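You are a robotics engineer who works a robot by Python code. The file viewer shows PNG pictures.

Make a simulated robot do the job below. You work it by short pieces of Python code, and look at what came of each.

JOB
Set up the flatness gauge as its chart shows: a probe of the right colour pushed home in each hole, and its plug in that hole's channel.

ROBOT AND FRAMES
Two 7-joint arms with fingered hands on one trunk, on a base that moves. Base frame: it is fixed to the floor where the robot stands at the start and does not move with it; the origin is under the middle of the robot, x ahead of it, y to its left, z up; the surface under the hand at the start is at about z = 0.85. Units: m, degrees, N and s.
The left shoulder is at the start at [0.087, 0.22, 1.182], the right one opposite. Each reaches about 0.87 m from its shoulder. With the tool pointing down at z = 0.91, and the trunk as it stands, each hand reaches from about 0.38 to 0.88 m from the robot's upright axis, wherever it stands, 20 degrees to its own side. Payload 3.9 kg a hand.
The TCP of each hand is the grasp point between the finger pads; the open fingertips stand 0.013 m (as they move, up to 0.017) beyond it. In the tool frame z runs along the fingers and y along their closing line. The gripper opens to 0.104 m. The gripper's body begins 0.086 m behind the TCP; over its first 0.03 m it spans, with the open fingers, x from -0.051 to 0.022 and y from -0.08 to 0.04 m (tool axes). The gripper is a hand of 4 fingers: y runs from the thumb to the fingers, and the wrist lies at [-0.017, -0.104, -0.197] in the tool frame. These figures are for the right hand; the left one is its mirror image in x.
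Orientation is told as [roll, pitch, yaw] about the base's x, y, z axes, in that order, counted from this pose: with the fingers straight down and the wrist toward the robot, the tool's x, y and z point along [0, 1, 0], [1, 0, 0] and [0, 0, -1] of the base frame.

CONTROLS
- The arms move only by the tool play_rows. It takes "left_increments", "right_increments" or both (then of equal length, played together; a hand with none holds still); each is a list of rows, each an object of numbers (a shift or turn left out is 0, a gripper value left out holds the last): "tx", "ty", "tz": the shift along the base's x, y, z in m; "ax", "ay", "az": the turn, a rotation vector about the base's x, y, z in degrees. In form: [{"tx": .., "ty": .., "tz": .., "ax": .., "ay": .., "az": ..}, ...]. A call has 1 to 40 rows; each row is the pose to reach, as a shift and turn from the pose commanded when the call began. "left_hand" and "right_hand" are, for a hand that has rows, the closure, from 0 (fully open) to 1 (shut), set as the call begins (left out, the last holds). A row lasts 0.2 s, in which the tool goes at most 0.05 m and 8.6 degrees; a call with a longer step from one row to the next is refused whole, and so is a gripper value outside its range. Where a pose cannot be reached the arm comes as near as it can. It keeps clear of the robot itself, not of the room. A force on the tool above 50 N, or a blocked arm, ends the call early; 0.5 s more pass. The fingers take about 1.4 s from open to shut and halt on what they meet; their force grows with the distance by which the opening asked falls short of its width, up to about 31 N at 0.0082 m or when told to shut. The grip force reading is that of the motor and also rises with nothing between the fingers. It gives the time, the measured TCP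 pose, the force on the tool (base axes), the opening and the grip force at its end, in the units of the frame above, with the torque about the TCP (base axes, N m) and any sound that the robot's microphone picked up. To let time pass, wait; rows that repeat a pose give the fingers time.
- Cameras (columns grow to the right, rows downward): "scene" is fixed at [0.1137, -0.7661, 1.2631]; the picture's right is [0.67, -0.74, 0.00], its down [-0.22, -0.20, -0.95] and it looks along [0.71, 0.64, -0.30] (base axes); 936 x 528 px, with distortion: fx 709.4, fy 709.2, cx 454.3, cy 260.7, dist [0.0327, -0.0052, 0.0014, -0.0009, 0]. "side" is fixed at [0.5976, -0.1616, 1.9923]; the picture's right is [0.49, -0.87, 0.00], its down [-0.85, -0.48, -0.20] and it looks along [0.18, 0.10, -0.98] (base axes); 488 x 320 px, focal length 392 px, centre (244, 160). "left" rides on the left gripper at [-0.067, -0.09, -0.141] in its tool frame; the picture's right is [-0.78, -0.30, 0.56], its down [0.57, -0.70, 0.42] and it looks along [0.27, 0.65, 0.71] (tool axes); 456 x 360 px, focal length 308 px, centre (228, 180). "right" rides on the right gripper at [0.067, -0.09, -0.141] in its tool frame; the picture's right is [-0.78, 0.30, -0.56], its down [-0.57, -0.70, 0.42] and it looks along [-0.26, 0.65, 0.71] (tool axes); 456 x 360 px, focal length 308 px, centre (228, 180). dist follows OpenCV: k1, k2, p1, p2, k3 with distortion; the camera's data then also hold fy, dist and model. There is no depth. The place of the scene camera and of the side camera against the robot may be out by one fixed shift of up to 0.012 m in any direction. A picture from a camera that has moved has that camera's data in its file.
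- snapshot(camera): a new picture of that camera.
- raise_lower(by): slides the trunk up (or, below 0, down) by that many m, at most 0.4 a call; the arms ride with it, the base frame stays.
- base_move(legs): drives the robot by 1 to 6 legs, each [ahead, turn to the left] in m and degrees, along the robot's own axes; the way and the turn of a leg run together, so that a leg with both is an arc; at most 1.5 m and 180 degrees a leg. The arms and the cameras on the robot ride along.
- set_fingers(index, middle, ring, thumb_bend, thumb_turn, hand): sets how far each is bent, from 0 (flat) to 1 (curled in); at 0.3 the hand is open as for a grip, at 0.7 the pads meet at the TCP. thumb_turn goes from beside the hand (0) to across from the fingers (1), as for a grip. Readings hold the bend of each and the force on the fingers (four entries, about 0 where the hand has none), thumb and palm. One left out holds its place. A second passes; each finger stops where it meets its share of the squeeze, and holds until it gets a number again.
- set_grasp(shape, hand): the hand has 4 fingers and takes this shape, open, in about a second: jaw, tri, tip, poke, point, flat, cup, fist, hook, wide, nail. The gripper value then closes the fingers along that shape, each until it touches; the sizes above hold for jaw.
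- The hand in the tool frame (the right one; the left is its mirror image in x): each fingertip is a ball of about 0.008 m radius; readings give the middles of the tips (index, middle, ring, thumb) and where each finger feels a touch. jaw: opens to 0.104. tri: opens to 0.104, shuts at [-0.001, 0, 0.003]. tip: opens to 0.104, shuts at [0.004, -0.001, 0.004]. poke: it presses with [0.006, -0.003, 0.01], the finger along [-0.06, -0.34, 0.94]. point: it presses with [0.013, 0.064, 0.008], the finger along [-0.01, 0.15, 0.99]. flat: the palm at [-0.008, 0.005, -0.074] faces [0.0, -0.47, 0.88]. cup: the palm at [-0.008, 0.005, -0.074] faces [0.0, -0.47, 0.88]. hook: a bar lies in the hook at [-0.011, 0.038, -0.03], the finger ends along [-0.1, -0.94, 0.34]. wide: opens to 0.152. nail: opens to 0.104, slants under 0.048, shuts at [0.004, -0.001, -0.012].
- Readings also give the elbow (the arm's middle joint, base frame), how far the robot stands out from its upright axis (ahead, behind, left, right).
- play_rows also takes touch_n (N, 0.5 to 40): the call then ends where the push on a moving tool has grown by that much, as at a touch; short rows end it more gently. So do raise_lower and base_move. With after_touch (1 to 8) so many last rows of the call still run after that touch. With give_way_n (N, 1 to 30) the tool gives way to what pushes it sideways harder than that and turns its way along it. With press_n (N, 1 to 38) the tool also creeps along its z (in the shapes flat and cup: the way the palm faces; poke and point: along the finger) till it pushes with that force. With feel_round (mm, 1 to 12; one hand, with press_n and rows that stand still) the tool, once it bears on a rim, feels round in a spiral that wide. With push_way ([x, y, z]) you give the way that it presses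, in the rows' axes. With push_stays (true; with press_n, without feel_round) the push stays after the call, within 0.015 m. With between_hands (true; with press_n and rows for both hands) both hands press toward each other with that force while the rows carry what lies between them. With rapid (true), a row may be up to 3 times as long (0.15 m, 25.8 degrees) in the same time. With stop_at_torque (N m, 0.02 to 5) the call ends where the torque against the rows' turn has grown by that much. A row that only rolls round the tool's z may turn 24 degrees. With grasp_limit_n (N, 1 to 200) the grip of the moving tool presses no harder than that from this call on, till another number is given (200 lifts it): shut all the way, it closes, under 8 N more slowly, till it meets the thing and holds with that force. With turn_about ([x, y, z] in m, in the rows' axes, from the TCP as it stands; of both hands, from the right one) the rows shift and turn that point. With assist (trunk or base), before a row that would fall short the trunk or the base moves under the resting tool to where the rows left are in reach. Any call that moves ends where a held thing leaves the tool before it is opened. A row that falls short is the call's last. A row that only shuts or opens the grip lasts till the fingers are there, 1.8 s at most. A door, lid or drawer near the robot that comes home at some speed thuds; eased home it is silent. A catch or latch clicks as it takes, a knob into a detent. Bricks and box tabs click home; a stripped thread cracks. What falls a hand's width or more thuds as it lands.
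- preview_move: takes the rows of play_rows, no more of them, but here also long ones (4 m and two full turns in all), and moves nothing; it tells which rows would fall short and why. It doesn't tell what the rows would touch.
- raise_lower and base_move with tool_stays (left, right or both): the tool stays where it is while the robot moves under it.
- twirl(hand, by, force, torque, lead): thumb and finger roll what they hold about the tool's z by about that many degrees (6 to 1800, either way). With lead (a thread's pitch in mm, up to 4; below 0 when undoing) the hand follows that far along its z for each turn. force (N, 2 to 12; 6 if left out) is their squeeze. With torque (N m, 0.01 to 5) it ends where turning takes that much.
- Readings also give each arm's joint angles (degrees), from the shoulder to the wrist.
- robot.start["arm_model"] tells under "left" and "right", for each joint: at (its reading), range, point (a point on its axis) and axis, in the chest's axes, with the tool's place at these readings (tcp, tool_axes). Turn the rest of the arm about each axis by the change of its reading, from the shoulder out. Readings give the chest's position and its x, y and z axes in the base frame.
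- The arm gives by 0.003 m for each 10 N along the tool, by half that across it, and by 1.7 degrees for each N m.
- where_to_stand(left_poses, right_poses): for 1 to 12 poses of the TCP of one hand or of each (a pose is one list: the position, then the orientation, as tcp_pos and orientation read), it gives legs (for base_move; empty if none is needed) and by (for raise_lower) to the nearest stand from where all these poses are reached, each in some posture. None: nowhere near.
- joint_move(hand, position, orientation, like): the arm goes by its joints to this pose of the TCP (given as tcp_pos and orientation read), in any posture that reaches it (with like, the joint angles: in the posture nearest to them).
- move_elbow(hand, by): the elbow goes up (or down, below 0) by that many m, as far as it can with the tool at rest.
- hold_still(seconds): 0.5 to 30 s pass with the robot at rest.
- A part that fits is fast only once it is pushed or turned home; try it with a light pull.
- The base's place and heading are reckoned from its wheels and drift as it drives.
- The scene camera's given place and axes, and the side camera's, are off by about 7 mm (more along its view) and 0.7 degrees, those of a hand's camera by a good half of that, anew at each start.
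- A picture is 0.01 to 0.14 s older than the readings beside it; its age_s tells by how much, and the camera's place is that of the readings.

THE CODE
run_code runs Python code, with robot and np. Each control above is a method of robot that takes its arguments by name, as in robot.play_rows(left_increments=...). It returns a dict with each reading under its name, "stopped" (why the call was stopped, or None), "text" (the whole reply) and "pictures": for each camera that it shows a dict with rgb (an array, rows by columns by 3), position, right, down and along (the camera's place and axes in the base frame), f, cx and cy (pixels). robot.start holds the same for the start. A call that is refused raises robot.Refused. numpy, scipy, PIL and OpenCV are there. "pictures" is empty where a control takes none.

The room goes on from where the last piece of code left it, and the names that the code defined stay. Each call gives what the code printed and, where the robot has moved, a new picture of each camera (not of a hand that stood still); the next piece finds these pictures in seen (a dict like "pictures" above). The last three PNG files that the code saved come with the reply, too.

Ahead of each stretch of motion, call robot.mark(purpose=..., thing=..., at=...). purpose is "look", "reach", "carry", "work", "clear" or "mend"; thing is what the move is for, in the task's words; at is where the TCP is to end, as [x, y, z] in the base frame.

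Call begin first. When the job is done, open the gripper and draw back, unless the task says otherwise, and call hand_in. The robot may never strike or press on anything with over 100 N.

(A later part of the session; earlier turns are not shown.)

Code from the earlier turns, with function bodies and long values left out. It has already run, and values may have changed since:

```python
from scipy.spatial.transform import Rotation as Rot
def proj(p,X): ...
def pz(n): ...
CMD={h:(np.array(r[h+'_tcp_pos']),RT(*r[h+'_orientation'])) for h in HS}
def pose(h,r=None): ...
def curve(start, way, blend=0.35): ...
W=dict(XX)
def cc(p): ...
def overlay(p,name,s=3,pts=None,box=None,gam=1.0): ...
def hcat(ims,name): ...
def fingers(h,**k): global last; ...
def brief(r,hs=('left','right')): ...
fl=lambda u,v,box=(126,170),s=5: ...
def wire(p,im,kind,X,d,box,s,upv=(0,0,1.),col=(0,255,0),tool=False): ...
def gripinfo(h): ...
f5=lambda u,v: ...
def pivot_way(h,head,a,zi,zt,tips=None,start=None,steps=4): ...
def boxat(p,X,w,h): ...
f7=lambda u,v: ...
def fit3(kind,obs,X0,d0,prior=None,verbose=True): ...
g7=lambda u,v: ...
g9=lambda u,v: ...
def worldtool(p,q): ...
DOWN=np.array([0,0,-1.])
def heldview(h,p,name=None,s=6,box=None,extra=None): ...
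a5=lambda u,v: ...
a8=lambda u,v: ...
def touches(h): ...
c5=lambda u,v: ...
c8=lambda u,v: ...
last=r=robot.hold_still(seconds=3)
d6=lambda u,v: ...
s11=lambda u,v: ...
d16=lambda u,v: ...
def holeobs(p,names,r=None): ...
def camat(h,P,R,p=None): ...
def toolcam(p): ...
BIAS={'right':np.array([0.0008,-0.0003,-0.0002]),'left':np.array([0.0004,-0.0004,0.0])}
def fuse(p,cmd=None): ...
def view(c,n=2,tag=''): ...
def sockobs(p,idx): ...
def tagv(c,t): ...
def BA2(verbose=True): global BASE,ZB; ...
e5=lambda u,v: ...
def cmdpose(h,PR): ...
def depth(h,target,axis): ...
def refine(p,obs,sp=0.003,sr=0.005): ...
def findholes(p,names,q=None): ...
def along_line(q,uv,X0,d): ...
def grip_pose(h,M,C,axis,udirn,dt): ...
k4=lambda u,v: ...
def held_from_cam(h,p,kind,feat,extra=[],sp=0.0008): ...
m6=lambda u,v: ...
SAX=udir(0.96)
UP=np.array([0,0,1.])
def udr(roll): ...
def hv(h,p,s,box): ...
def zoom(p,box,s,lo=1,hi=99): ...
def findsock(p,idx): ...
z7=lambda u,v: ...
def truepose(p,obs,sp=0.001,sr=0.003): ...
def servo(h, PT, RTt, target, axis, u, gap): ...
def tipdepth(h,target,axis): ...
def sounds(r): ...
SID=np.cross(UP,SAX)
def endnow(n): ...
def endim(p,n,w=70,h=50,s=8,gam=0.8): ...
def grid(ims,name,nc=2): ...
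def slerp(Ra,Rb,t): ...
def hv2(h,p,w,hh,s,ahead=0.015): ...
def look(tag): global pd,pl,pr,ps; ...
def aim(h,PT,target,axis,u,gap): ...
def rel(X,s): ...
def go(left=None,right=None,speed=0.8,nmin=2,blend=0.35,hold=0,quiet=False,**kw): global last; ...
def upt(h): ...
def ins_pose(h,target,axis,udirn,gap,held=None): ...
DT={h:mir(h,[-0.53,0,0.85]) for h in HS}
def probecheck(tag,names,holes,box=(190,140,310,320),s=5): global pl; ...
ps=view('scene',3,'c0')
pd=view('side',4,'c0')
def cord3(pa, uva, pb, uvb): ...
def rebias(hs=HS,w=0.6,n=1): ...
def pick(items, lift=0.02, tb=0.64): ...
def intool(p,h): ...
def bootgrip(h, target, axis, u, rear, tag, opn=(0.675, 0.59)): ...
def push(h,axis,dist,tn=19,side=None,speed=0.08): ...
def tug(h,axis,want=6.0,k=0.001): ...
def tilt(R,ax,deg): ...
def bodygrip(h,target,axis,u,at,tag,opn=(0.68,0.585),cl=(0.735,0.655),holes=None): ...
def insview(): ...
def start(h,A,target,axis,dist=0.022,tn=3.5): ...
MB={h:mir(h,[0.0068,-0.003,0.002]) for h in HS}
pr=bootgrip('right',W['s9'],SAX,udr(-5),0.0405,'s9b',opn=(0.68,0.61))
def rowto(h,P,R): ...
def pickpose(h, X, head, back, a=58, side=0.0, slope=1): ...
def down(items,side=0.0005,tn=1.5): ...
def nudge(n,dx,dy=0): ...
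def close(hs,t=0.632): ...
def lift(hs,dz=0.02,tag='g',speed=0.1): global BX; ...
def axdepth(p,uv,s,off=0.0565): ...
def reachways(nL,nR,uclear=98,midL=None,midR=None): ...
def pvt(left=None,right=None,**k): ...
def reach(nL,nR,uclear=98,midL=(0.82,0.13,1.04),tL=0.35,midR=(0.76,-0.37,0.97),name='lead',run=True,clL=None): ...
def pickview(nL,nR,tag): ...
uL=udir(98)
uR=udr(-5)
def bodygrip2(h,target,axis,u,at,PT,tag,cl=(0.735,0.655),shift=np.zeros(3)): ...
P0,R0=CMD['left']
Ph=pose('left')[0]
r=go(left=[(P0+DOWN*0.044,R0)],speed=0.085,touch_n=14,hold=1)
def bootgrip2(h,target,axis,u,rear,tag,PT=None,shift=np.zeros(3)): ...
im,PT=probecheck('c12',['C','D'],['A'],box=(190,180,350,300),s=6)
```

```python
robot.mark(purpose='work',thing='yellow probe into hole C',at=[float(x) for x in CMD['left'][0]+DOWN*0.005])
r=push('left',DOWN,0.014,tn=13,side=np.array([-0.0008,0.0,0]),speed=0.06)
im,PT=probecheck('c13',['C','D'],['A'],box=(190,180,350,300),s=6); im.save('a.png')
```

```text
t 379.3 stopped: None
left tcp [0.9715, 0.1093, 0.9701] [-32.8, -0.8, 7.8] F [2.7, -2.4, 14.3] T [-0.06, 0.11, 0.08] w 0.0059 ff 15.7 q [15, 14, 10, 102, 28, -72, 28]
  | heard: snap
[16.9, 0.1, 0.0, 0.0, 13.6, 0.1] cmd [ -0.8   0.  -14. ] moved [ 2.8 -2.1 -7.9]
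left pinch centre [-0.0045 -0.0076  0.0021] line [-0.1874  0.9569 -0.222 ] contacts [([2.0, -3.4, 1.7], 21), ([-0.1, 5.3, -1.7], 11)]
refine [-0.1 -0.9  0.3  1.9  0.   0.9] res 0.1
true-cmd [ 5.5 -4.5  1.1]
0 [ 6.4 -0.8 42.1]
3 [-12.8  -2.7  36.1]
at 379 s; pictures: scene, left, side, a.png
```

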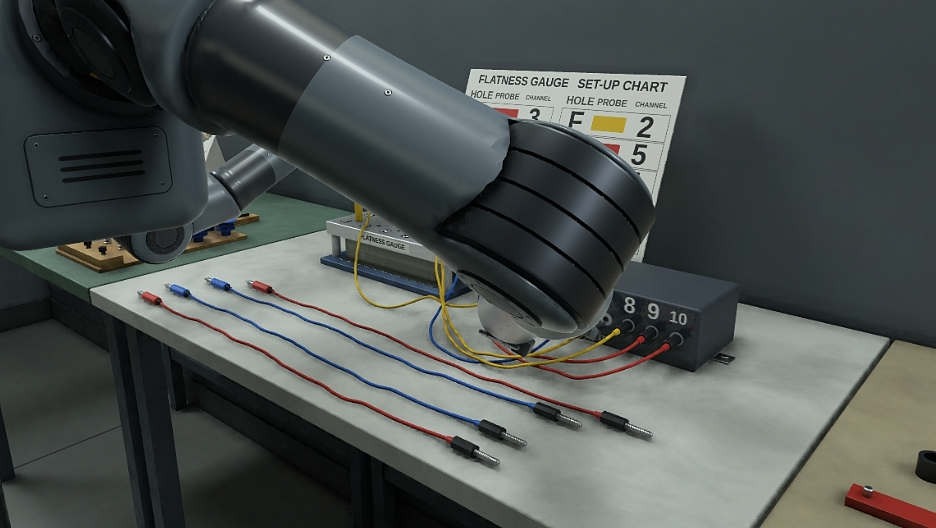

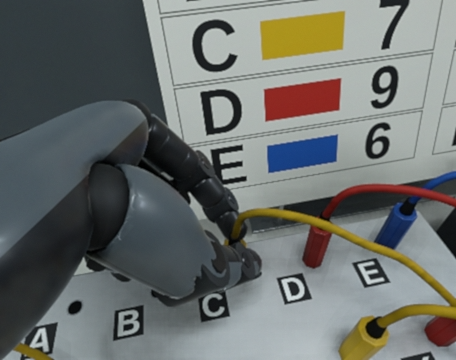

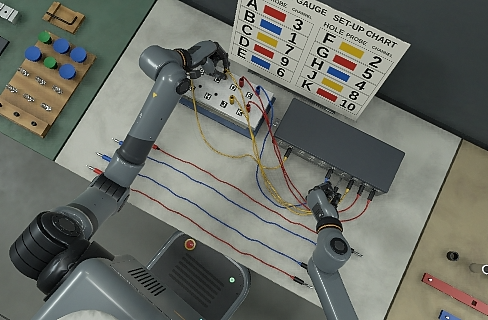

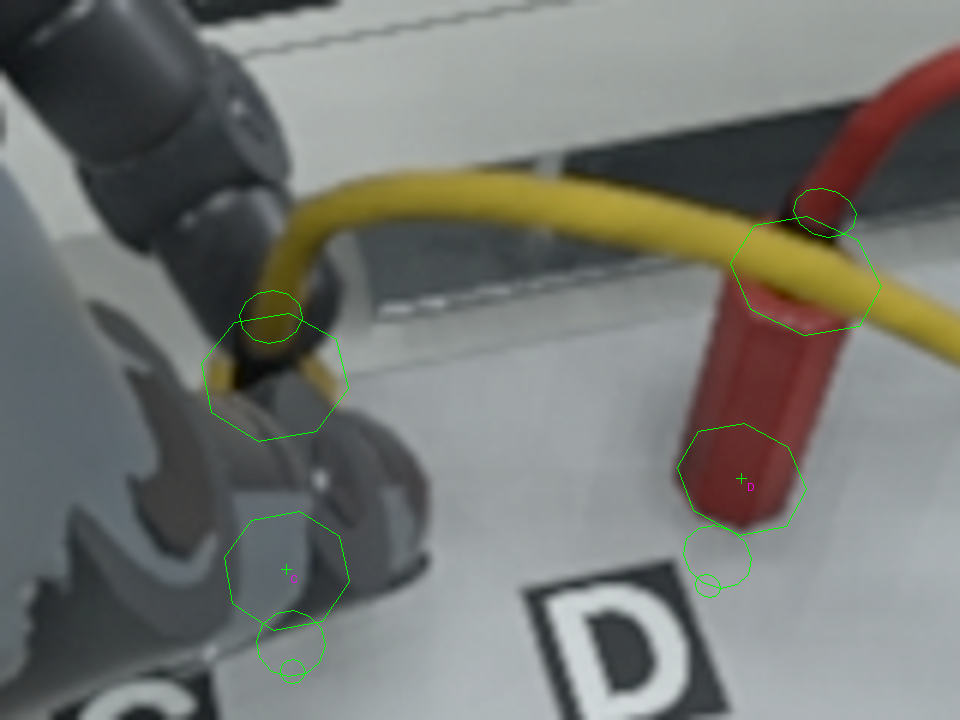

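```python
def tug2(h,axis,want=3.0,fast=0.0005,slow=0.0008,n=9):
    global last
    P0,R0=CMD[h]; Ph=pose(h)[0]; F=np.array(last[h+'_wrist_force']); fa=-(F@axis)   # fa: push now
    side=(F+axis*fa)*0.0005; d0=max(0,fa-1)*fast
    ds=([d0/2,d0] if d0>0.002 else [])+[ (d0 if d0>0.002 else 0)+slow*(i+1) for i in range(n)]
    rows=[dict(zip(['tx','ty','tz'],[round(float(z),5) for z in (-axis*d+side*min(1,(i+1)/2))])) for i,d in enumerate(ds)]
    r=robot.play_rows(**{h+'_increments':rows},touch_n=float(max(0.5,fa+want))); last=r
    if r['stopped']:
        import re; k=int(re.search(r'row (\d+)',str(r['stopped'])).group(1)); d=ds[max(0,k-2)]
        CMD[h]=(pose(h)[0]-BIAS[h],R0)
    else: CMD[h]=(P0-axis*ds[-1]+side,R0)
    brief(r,(h,)); print('push was %.1f'%fa,'moved',np.round(1000*(pose(h)[0]-Ph),1),r[h+'_finger forces']); gripinfo(h); return r
r=tug2('left',DOWN,want=3.0)
im,PT=probecheck('c14',['C','D'],['A'],box=(190,180,350,300),s=6); im.save('a.png')
```

```text
t 382.0 stopped: None
left tcp [0.9702, 0.1079, 0.9762] [-32.3, -0.4, 7.8] F [1.4, -2.9, 0.8] T [0.01, -0.03, -0.01] w 0.0001 ff 0.1 q [15, 14, 9, 103, 28, -74, 29]
push was 14.3 moved [-1.3 -1.4  6.1] [0.0, 0.1, 0.1, 0.0, 0.1, 0.0]
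left pinch centre [-0.01   -0.0016  0.0016] line [ 0.4132  0.8952 -0.1672] contacts []
refine [ 0.5 -0.2  0.3  0.5  1.1 -0.2] res 0.1
true-cmd [ 3.  -5.4 -5.2]
0 [ 6.4 -4.5 49.6]
3 [ -2.  -10.2  50.3]
at 382 s; pictures: scene, left, side, a.png
```

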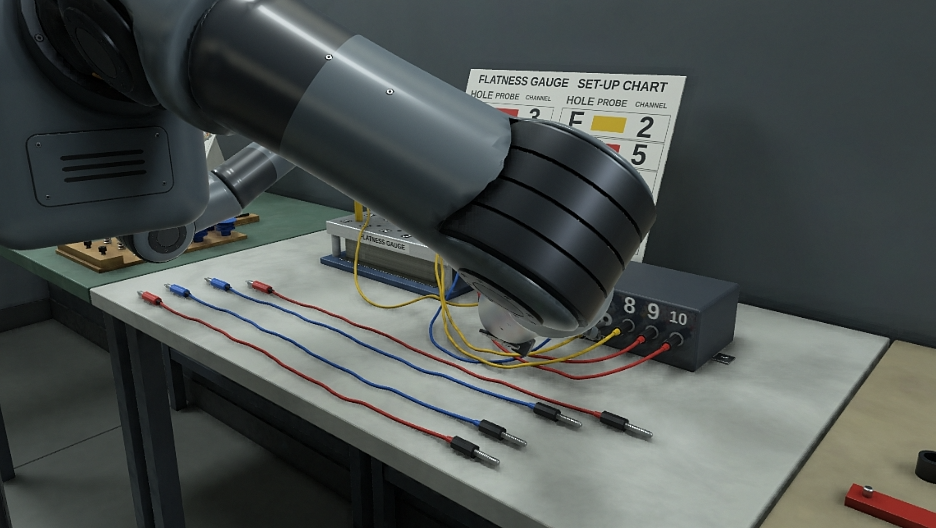

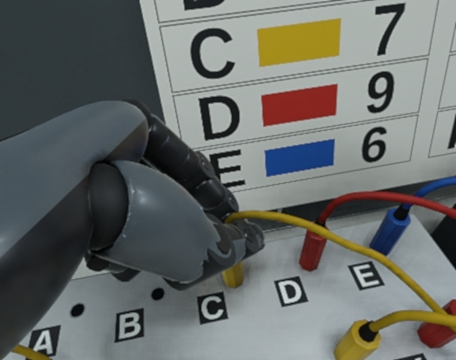

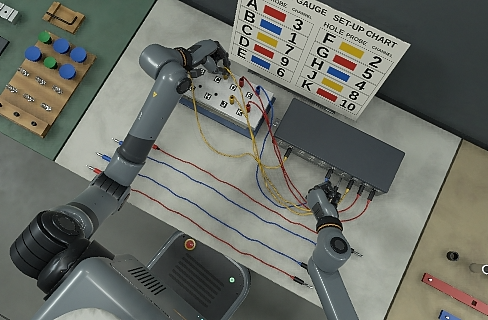

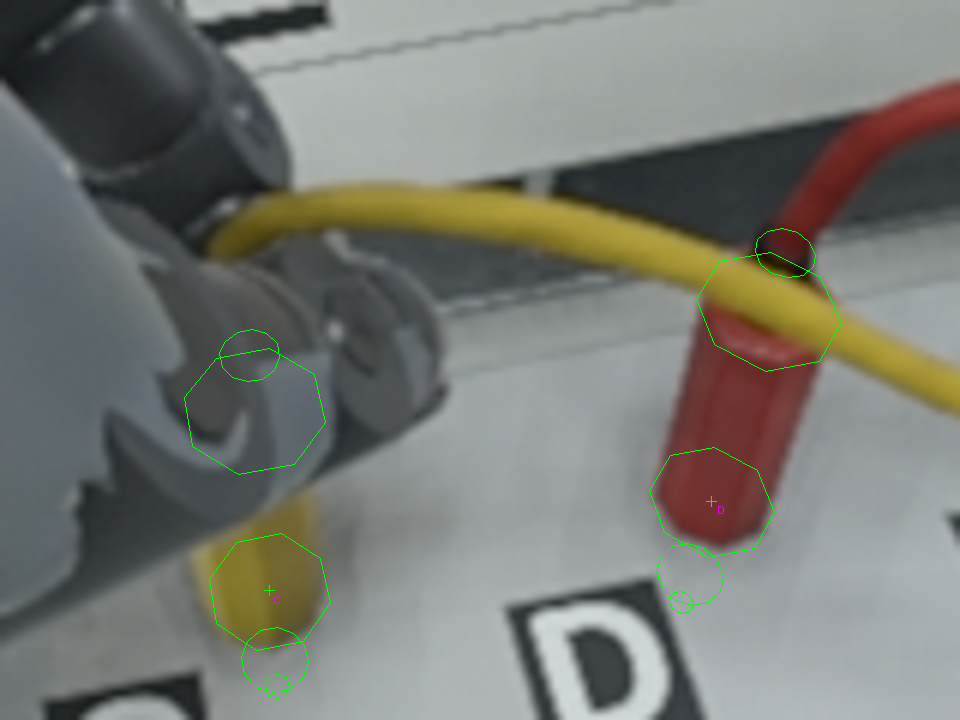

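```python
robot.mark(purpose='work',thing='yellow probe in hole C: light pull',at=[0.971,0.113,0.958])
fingers('left',index=0.68,thumb_bend=0.585,thumb_turn=0.95); rebias(('left',),0.7)
im,PT=probecheck('c15',['C','D'],['A'],box=(190,180,350,300),s=5)
BIAS['left'][2]+=0.001
PT2=(PT[0]+np.array([0,0,0.0015]),PT[1])
p=bodygrip2('left',W['C'],DOWN,uL,0.029,PT2,'c16',shift=np.array([0,0.0,0]))
im2,PT=probecheck('c16',['C','D'],['A'],box=(190,180,350,300),s=5); hcat([im,im2],'a.png')
```

```text
left w 0.0206 ff 0.0 bend [0.68, 1.0, 1.0, 0.6, 0.96] F [0.7, 0.6, -0.4] stopped None
left index [0.9822 0.1031 0.9764] thumb [0.9471 0.1002 0.9769] tool [-0.0079  0.0098  0.0041] [-0.0067 -0.0254  0.0026] forces [0.1, 0.0, 0.1, 0.1, 0.1, 0.1] {}
left err-bias [ 0.4 -0.  -1.4]
refine [ 0.1  0.1  0.  -0.1  0.3 -0.2] res 0.0
true-cmd [ 2.9 -3.  -5.5]
0 [13.3 -3.  46.5]
3 [-21.8  -6.   47.1]
move [  1.8   3.8 -19.5] [0. 0. 0.]
left w 0.0092 ff 15.5 bend [0.71, 1.0, 1.0, 0.64, 0.97] F [-1.7, -1.4, 1.0] stopped None
left index [0.9795 0.108  0.9591] thumb [0.9555 0.1045 0.9571] tool [-0.0076  0.0062  0.0013] [-0.0068 -0.0181  0.003 ] forces [14.2, 0.0, 0.0, 0.1, 16.0, 0.0] {'left_touch': [[-0.0073, 0.0018, 0.0021], None, None, [-0.0058, -0.0124, 0.0029]]}
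left pinch centre [-0.0072 -0.006   0.0022] line [-0.0328  0.997  -0.0698] contacts [([0.3, -4.4, 0.8], 7), ([1.0, 5.7, -0.1], 12)]
0 along,side,up [-29.3 -11.3   0.5]
3 along,side,up [-27.4  13.    0.3]
refine [ 0.5  0.2  0.2 -0.3  1.1 -0.5] res 0.1
true-cmd [ 2.5 -3.7 -5.8]
0 [10.9  1.3 28.9]
3 [-13.1  -2.2  27. ]
at 385 s; pictures: scene, left, side, a.png
```

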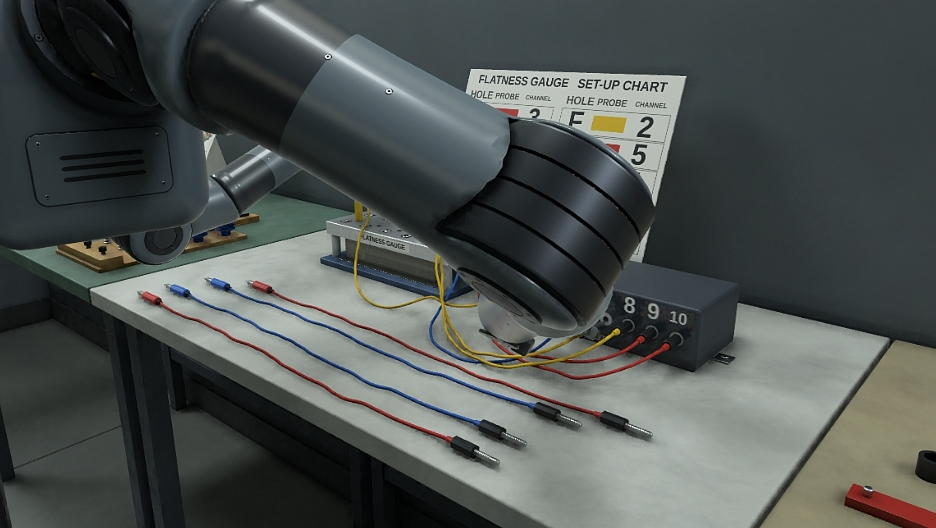

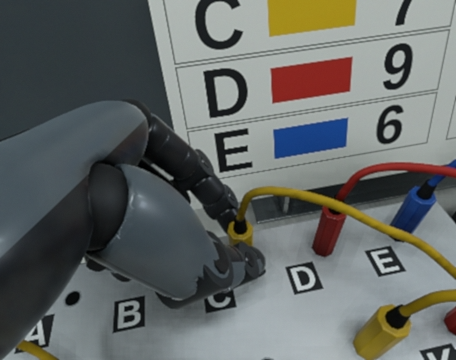

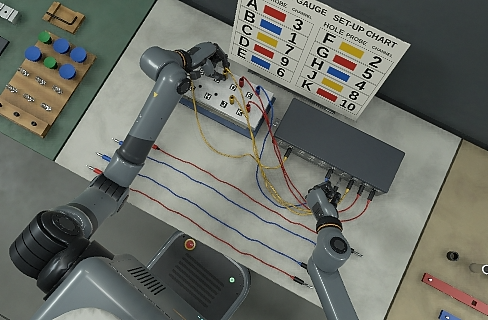

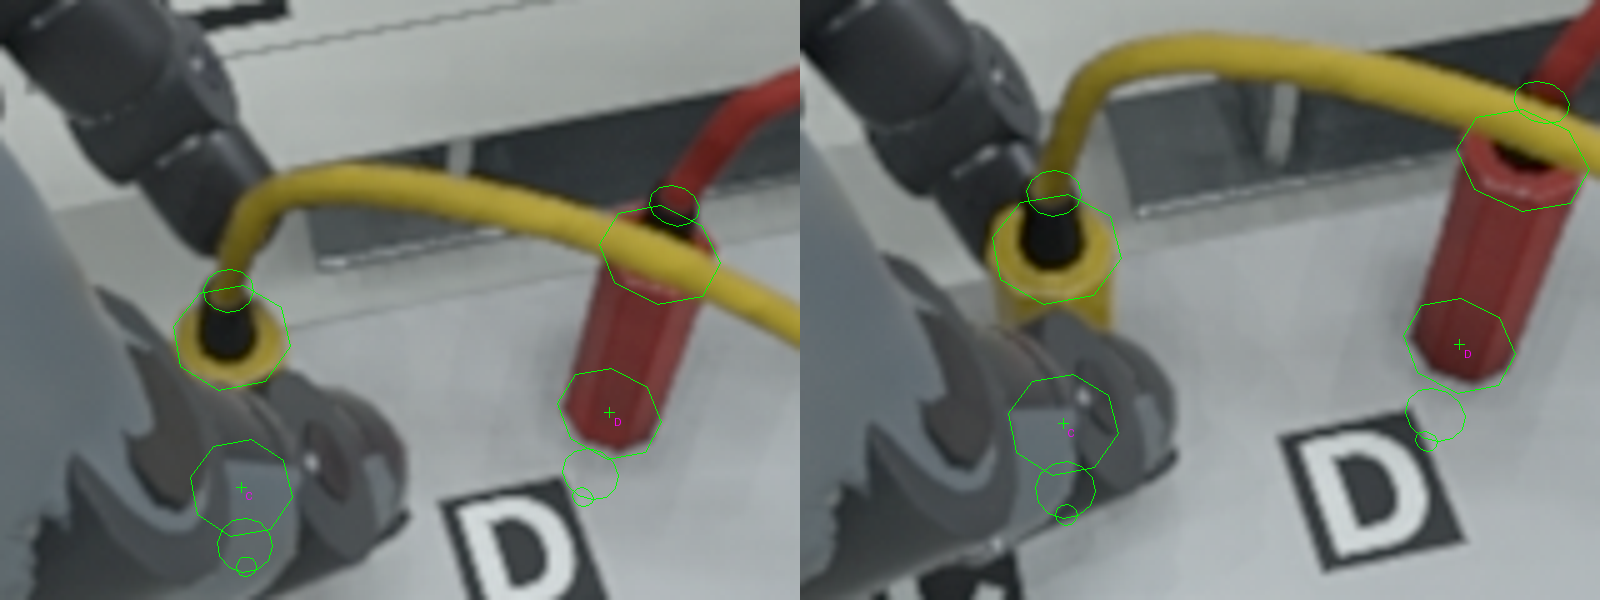

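```python
r=tug2('left',DOWN,want=3.3,slow=0.0006,n=13)
im,PT=probecheck('c17',['C','D'],['A'],box=(190,180,350,300),s=6); im.save('a.png')
```

```text
t 387.1 stopped: stopped in row 7 (left hand): the force on the tool changed by as much as was asked; the commanded pose now lies on the row's line, as far along as the tool got
left tcp [0.9729, 0.1135, 0.9563] [-32.3, -0.3, 7.8] F [-1.7, 0.6, -0.5] T [0.01, 0.01, -0.02] w 0.0093 ff 15.1 q [14, 14, 9, 101, 28, -71, 28]
push was 1.0 moved [ 0.5 -0.7  0.2] [13.7, 0.0, 0.0, 0.1, 16.2, 0.0]
left pinch centre [-0.0068 -0.0056  0.0026] line [ 0.      0.9995 -0.032 ] contacts [([-0.3, -5.5, -0.8], 11), ([-0.2, 6.8, 0.3], 5)]
refine [ 0.8  0.2  0.3 -0.2  1.5 -0.7] res 0.1
true-cmd [ 2.7 -4.  -4.4]
0 [12.   0.7 27.8]
3 [-12.7  -3.1  27.1]
at 387 s; pictures: scene, side, a.png
```

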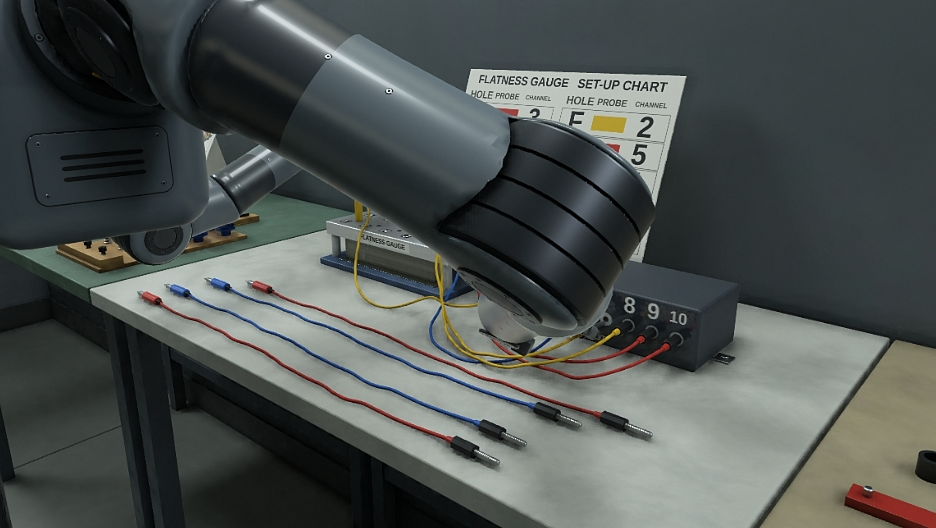

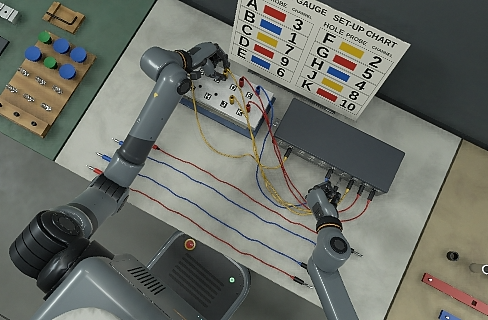

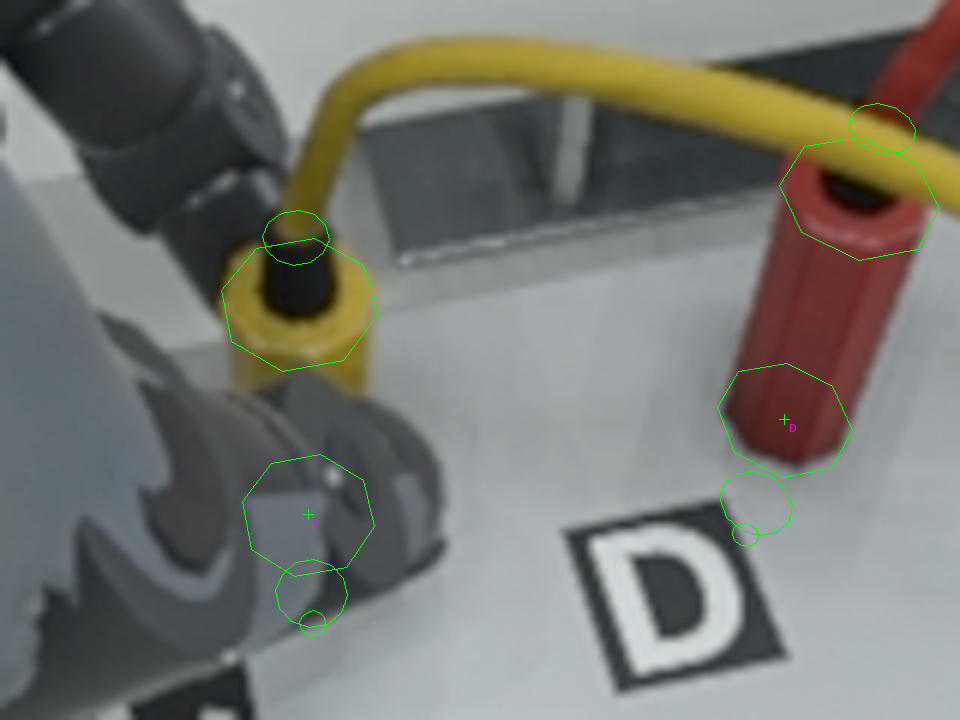

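```python
robot.mark(purpose='clear',thing='yellow probe in hole C',at=[float(x) for x in CMD['left'][0]])
fingers('left',index=0.68,thumb_bend=0.58,thumb_turn=0.945); rebias(w=0.7); gripinfo('right')
look('c18')
grid([zoom(pr,(185,215,240,275),9),zoom(ps,(575,295,625,345),11),zoom(pd,(320,165,360,205),14),overlay(pr,None,4,pts={k:W[k] for k in W if k[0]=='s' and k[1].isdigit()},box=(240,50,340,180),gam=0.7),hv2('right',pd,46,46,12),hv2('right',ps,70,70,8)],'a.png',3)
```

```text
left w 0.0229 ff 0.0 bend [0.68, 1.0, 1.0, 0.58, 0.95] F [-0.4, -0.2, 0.9] stopped None
left index [0.9843 0.1059 0.9579] thumb [0.9463 0.1003 0.9584] tool [-0.0076  0.0111  0.004 ] [-0.0083 -0.0273  0.0037] forces [0.0, 0.0, 0.1, 0.0, 0.1, 0.1] {}
left err-bias [-0.8 -0.6  0.9]
right err-bias [ 0.9 -0.6  0.4]
right pinch centre [ 0.0063 -0.0107  0.0022] line [ 0.0923  0.9777 -0.1888] contacts [([1.0, -4.0, 1.8], 22), ([2.7, 6.2, -0.4], 19)]
at 388 s; pictures: scene, left, side, a.png
```

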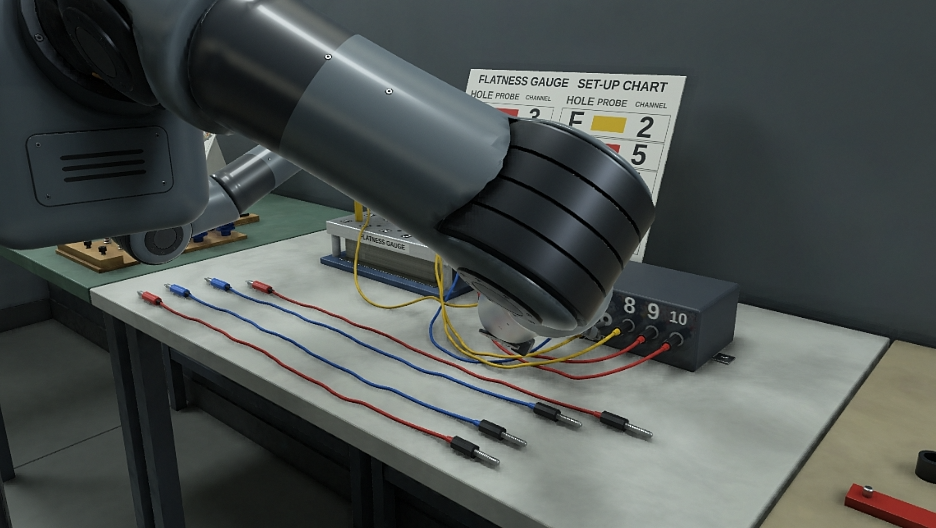

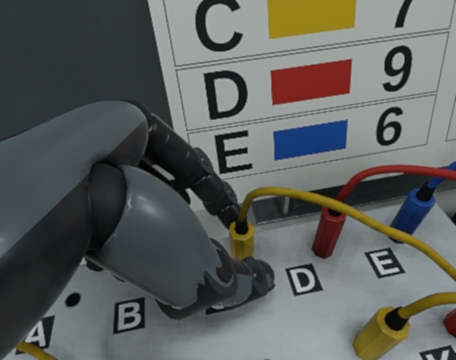

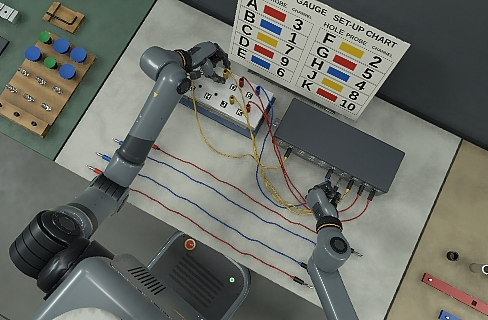

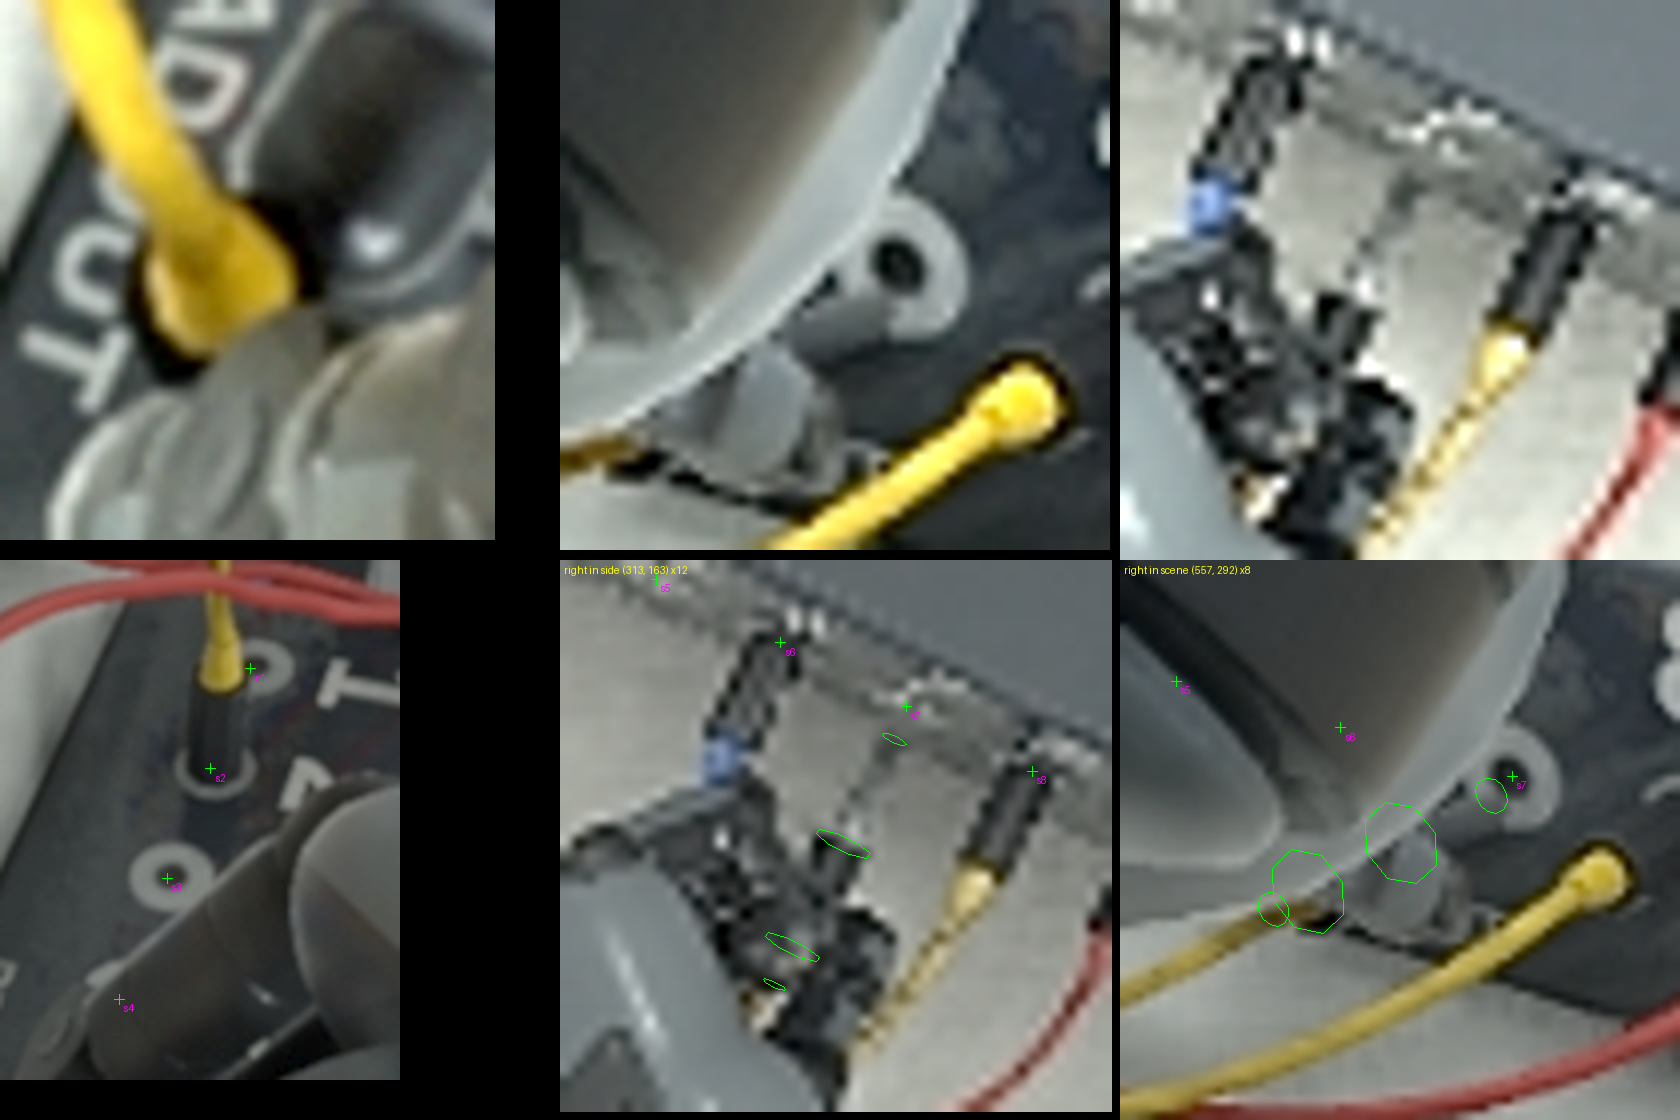

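```python
held_from_cam('right',pr,'plug',[('rear',(209.7,246.7),1.0),('boot',(205.8,240.0),1.2)],extra=[(intool(ps,'right'),'tip',(603.4,323.4),1.0),(intool(pd,'right'),'front',(336.3,186.6),1.2),(intool(pd,'right'),'tip',(340.7,177.9),1.4)],sp=0.0015)
oR=findsock(pr,[3]); PTR=truepose(pr,oR); print('true-meas',np.round(1000*(PTR[0]-pose('right')[0]),1))
AR=aim('right',PTR,W['s7'],SAX,uR,0.003)
AR2=aim('right',tagv('right','c18')['pose'],W['s7'],SAX,uR,0.003)
print(proj(cc(ps),W['s7']),(575+338/11,295+265/11))
hcat([hv2('right',pr,80,80,7,0.02),hv2('right',pd,46,46,12),hv2('right',ps,70,70,8)],'a.png')
```

```text
plug [ 0.0061 -0.0083  0.0081] [-0.5661  0.2562  0.7835] [-0.4 -0.3  0.7  0.5  0.  -0.6  0.1  0.6  0.1  0.6 -1.2 -0.3 -0.7]
pinch along -5.3 off [-2.7 -0.4 -1.8] tilt 54.2
{'s3': [1.1, -0.5]}
refine [-0.5  0.2  0.1 -0.6 -1.3 -0.1] res 0.1
true-meas [-0.3 -0.4 -1.2]
right tip gap 10.1 off [ 0.  -2.6 -2.3] axis err 2.5 move [6.4 1.6 0.8] true-cmd [10.6  0.2 -0.9]
right tip gap 10.2 off [ 0.  -2.1 -1.6] axis err 2.4 move [6.6 1.1 0.2] true-cmd [10.4  0.8 -0.3]
[[606.0423 319.0354]] (605.7272727272727, 319.09090909090907)
at 388 s; pictures: a.png
```

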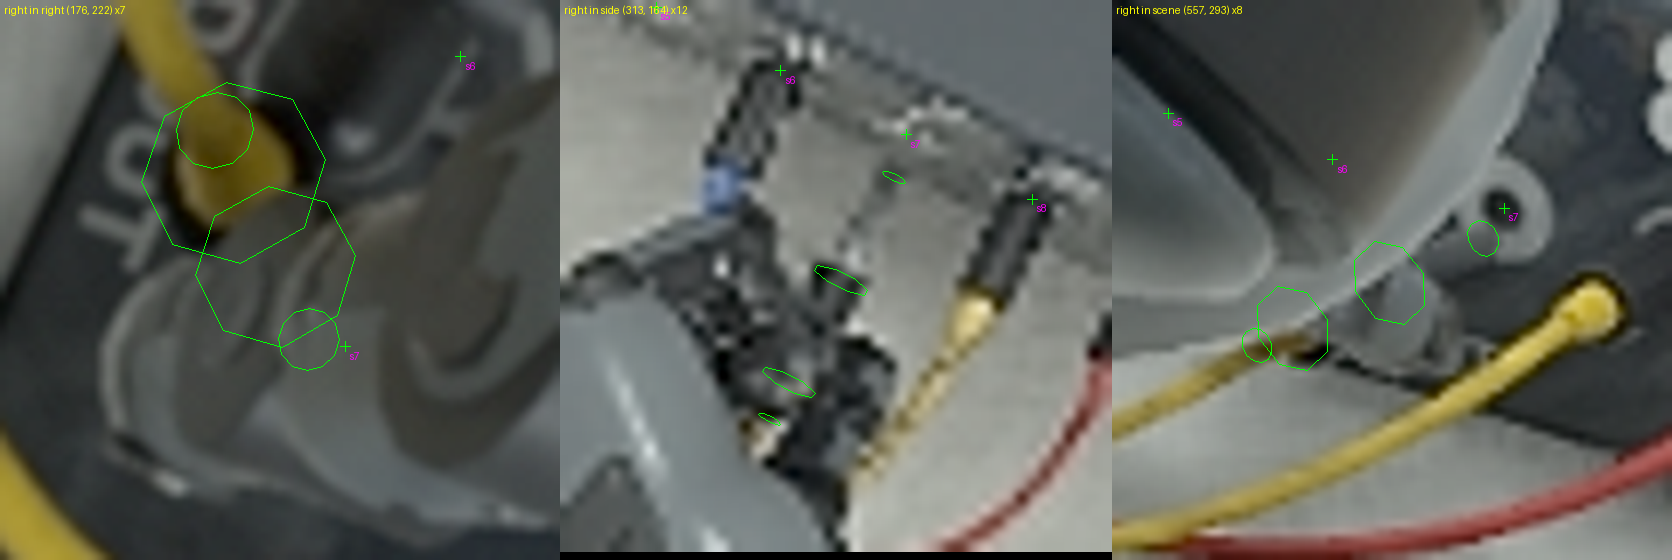

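```python
A=(0.4*AR[0]+0.6*AR2[0]+UP*0.0006,AR2[1])
robot.mark(purpose='work',thing='yellow plug into channel 7',at=[float(x) for x in A[0]+SAX*0.03])
r=start('right',A,W['s7'],SAX,dist=0.026,tn=8); look('c19')
grid([zoom(pr,(170,200,260,290),6),zoom(ps,(570,295,625,350),10),zoom(pd,(320,160,365,205),12)],'a.png',3)
```

```text
t 390.7 stopped: stopped in row 9 (right hand): the force on the tool changed by as much as was asked; the commanded pose now lies on the row's line, as far along as the tool got
right tcp [0.8581, -0.3124, 0.899] [-54.9, 5.8, 75.8] F [-3.5, 0.0, 1.4] T [0.02, 0.06, -0.03] w 0.0084 ff 11.0 q [31, 63, -68, 106, -9, -16, 2]
tip in by 17.0 mm, off [ 0.  -0.5 -0.3]
[11.8, 0.0, 0.1, 0.0, 10.9, 0.1]
right pinch centre [ 0.0066 -0.011   0.0016] line [ 0.0522  0.972  -0.229 ] contacts [([0.9, -4.9, 2.3], 17), ([2.6, 6.1, -1.2], 20)]
at 391 s; pictures: scene, right, side, a.png
```

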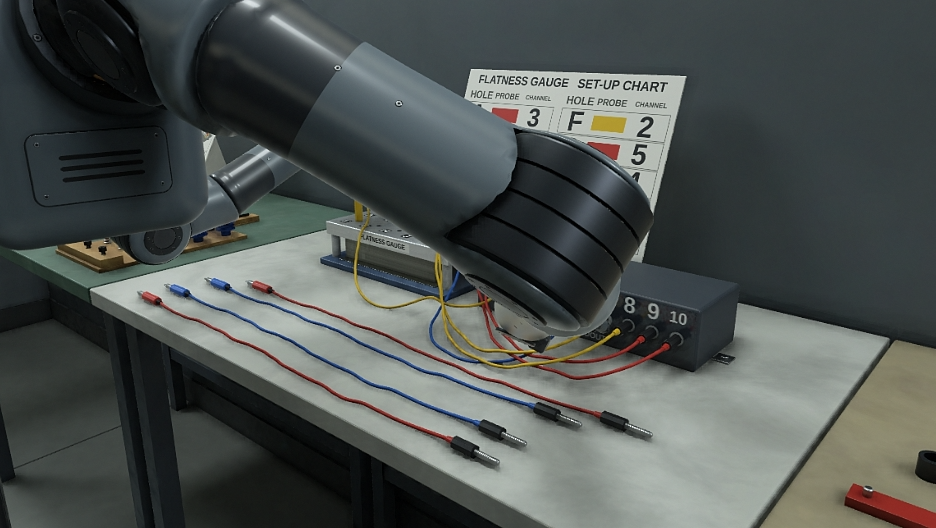

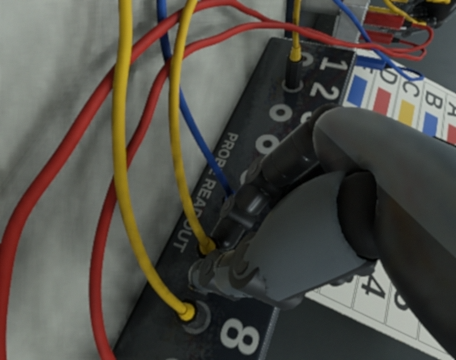

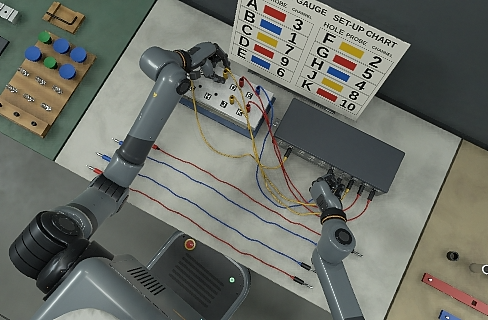

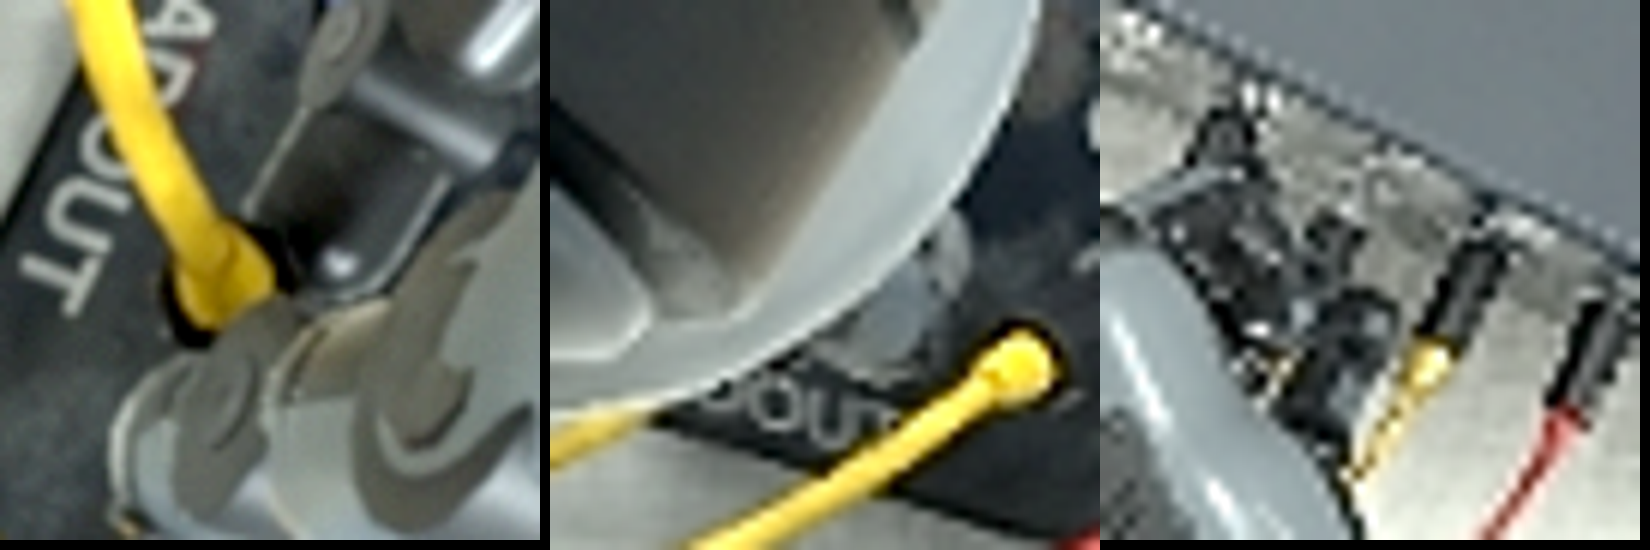

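```python
P,R=pose('right')
for i in (0,3): print(i,rel(P+R@np.array(last['right_fingertips'][i]),'s7'),last['right_fingertips'][i])
for nm,t in [('idx .68',[0.0086,0.0116,0.0042]),('idx .70',[0.0075,0.0072,0.0022]),('th .585',[0.0064,-0.0250,0.0038])]: print(nm,rel(P+R@np.array(t),'s7'))
print(axdepth(pd,(320+238/12,160+228/12),'s7',0.0285), last['right_bend'])
```

```text
0 [-31.   11.3   3.6] [0.0073, 0.0011, -0.0012]
3 [-32.1 -13.5   3.8] [0.006, -0.0231, 0.0045]
idx .68 [-24.8  20.1  -1.6]
idx .70 [-26.9  16.3   0.9]
th .585 [-33.4 -15.1   4.1]
(np.float64(16.0), np.float64(0.2)) [0.74, 1.0, 1.0, 0.7, 0.97]
at 391 s; pictures: none, as the robot has not moved
```

```python
def tippath(h,way,s,blend=0.1):
    sN,A=curve(CMD[h],way,blend); out=[]
    for a in A[::max(1,len(A)//8)].tolist()+[A[-1].tolist()]:
        a=np.array(a); R=Rot.from_quat(a[3:]).as_matrix(); P=a[:3]+BIAS[h]
        out.append([rel(P+R@np.array(last[h+'_fingertips'][i]),s).tolist() for i in (0,3)])
    for o in out: print(o)
robot.mark(purpose='work',thing='yellow plug into channel 7',at=[float(x) for x in CMD['right'][0]])
r=fingers('right',index=0.695,thumb_bend=0.575,thumb_turn=0.95); rebias(('right',),0.7)
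Pb,Rb=grip_pose('right',MB['right'],W['s7']-SAX*(0.0565-0.0165+0.008),SAX,uR,DT['right'])
P0,R0=CMD['right']
mid=(Pb+SID*0.0045-SAX*0.001,slerp(R0,Rb,0.75))
tippath('right',[mid,(Pb,Rb)],'s7')
```

```text
right w 0.0284 ff 10.1 bend [0.71, 1.0, 1.0, 0.43, 0.95] F [-5.4, -0.2, 6.7] stopped None
right index [ 0.858  -0.305   0.8934] thumb [ 0.8475 -0.3475  0.8988] tool [0.0069 0.0062 0.0032] [ 0.006  -0.0379  0.0026] forces [10.6, 0.0, 0.0, 0.0, 8.8, 0.1] {'right_touch': [[0.0131, 0.0204, -0.0057], None, None, [0.0109, -0.0431, 0.0112]]}
right err-bias [-0.1  1.2  1.5]
[[-25.8, 16.4, 2.9], [-37.0, -25.9, 8.3]]
[[-29.1, 16.0, 2.3], [-39.0, -26.6, 7.6]]
[[-32.3, 15.6, 1.6], [-41.1, -27.3, 6.9]]
[[-35.6, 15.2, 0.9], [-43.1, -28.0, 6.2]]
[[-38.8, 14.8, 0.3], [-45.1, -28.6, 5.5]]
[[-42.0, 14.4, -0.4], [-47.1, -29.2, 4.7]]
[[-45.2, 13.9, -1.0], [-49.0, -29.8, 4.1]]
[[-47.1, 12.9, -1.4], [-49.6, -30.9, 3.6]]
[[-47.3, 11.1, -1.5], [-48.6, -32.7, 3.4]]
[[-47.0, 9.1, -1.5], [-47.1, -34.7, 3.4]]
[[-47.0, 9.1, -1.5], [-47.1, -34.7, 3.4]]
at 392 s; pictures: scene, right, side
```

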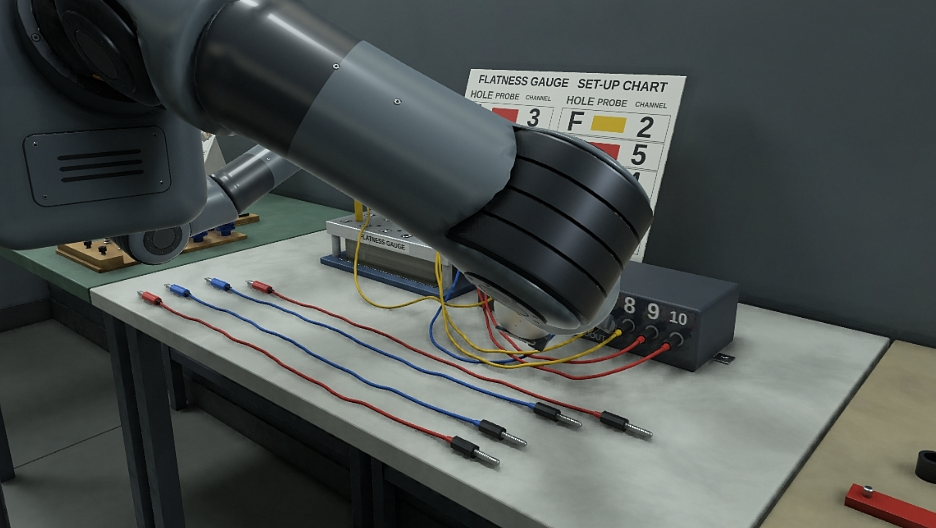

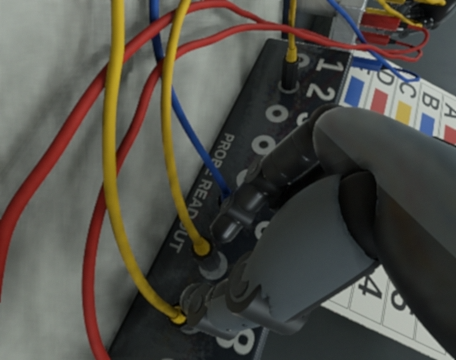

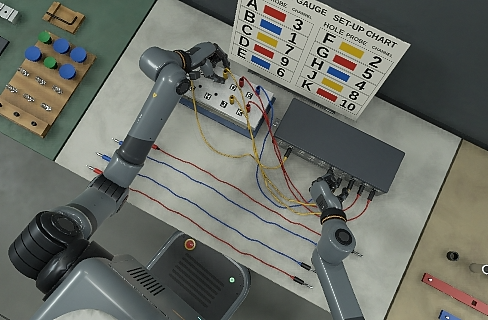

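```python
robot.mark(purpose='mend',thing='fingers off plugs 6 and 8',at=[float(x) for x in CMD['right'][0]])
r=fingers('right',index=0.712,thumb_bend=0.575); 
P,R=pose('right')
for i in (0,3): print(i,rel(P+R@np.array(last['right_fingertips'][i]),'s7'))
print(np.round(1000*(P-CMD['right'][0]),1),np.round(1000*BIAS['right'],1))
look('c20'); grid([zoom(pr,(160,170,270,340),5),zoom(pd,(315,160,370,205),14)],'a.png',2)
```

```text
right w 0.0205 ff 3.2 bend [0.71, 1.0, 1.0, 0.6, 0.96] F [-3.7, -3.5, 3.2] stopped None
right index [ 0.8567 -0.3086  0.8949] thumb [ 0.8497 -0.3427  0.8977] tool [0.0064 0.0036 0.0015] [ 0.0061 -0.0313  0.0031] forces [6.6, 0.0, 0.0, 0.1, 0.0, 0.1] {'right_touch': [[0.0101, 0.0189, -0.006], None, None, None]}
0 [-27.5  13.2   4.8]
3 [-35.1 -20.8   7.6]
[10.8  0.6  1.5] [10.5  1.7  1.2]
at 393 s; pictures: scene, right, side, a.png
```

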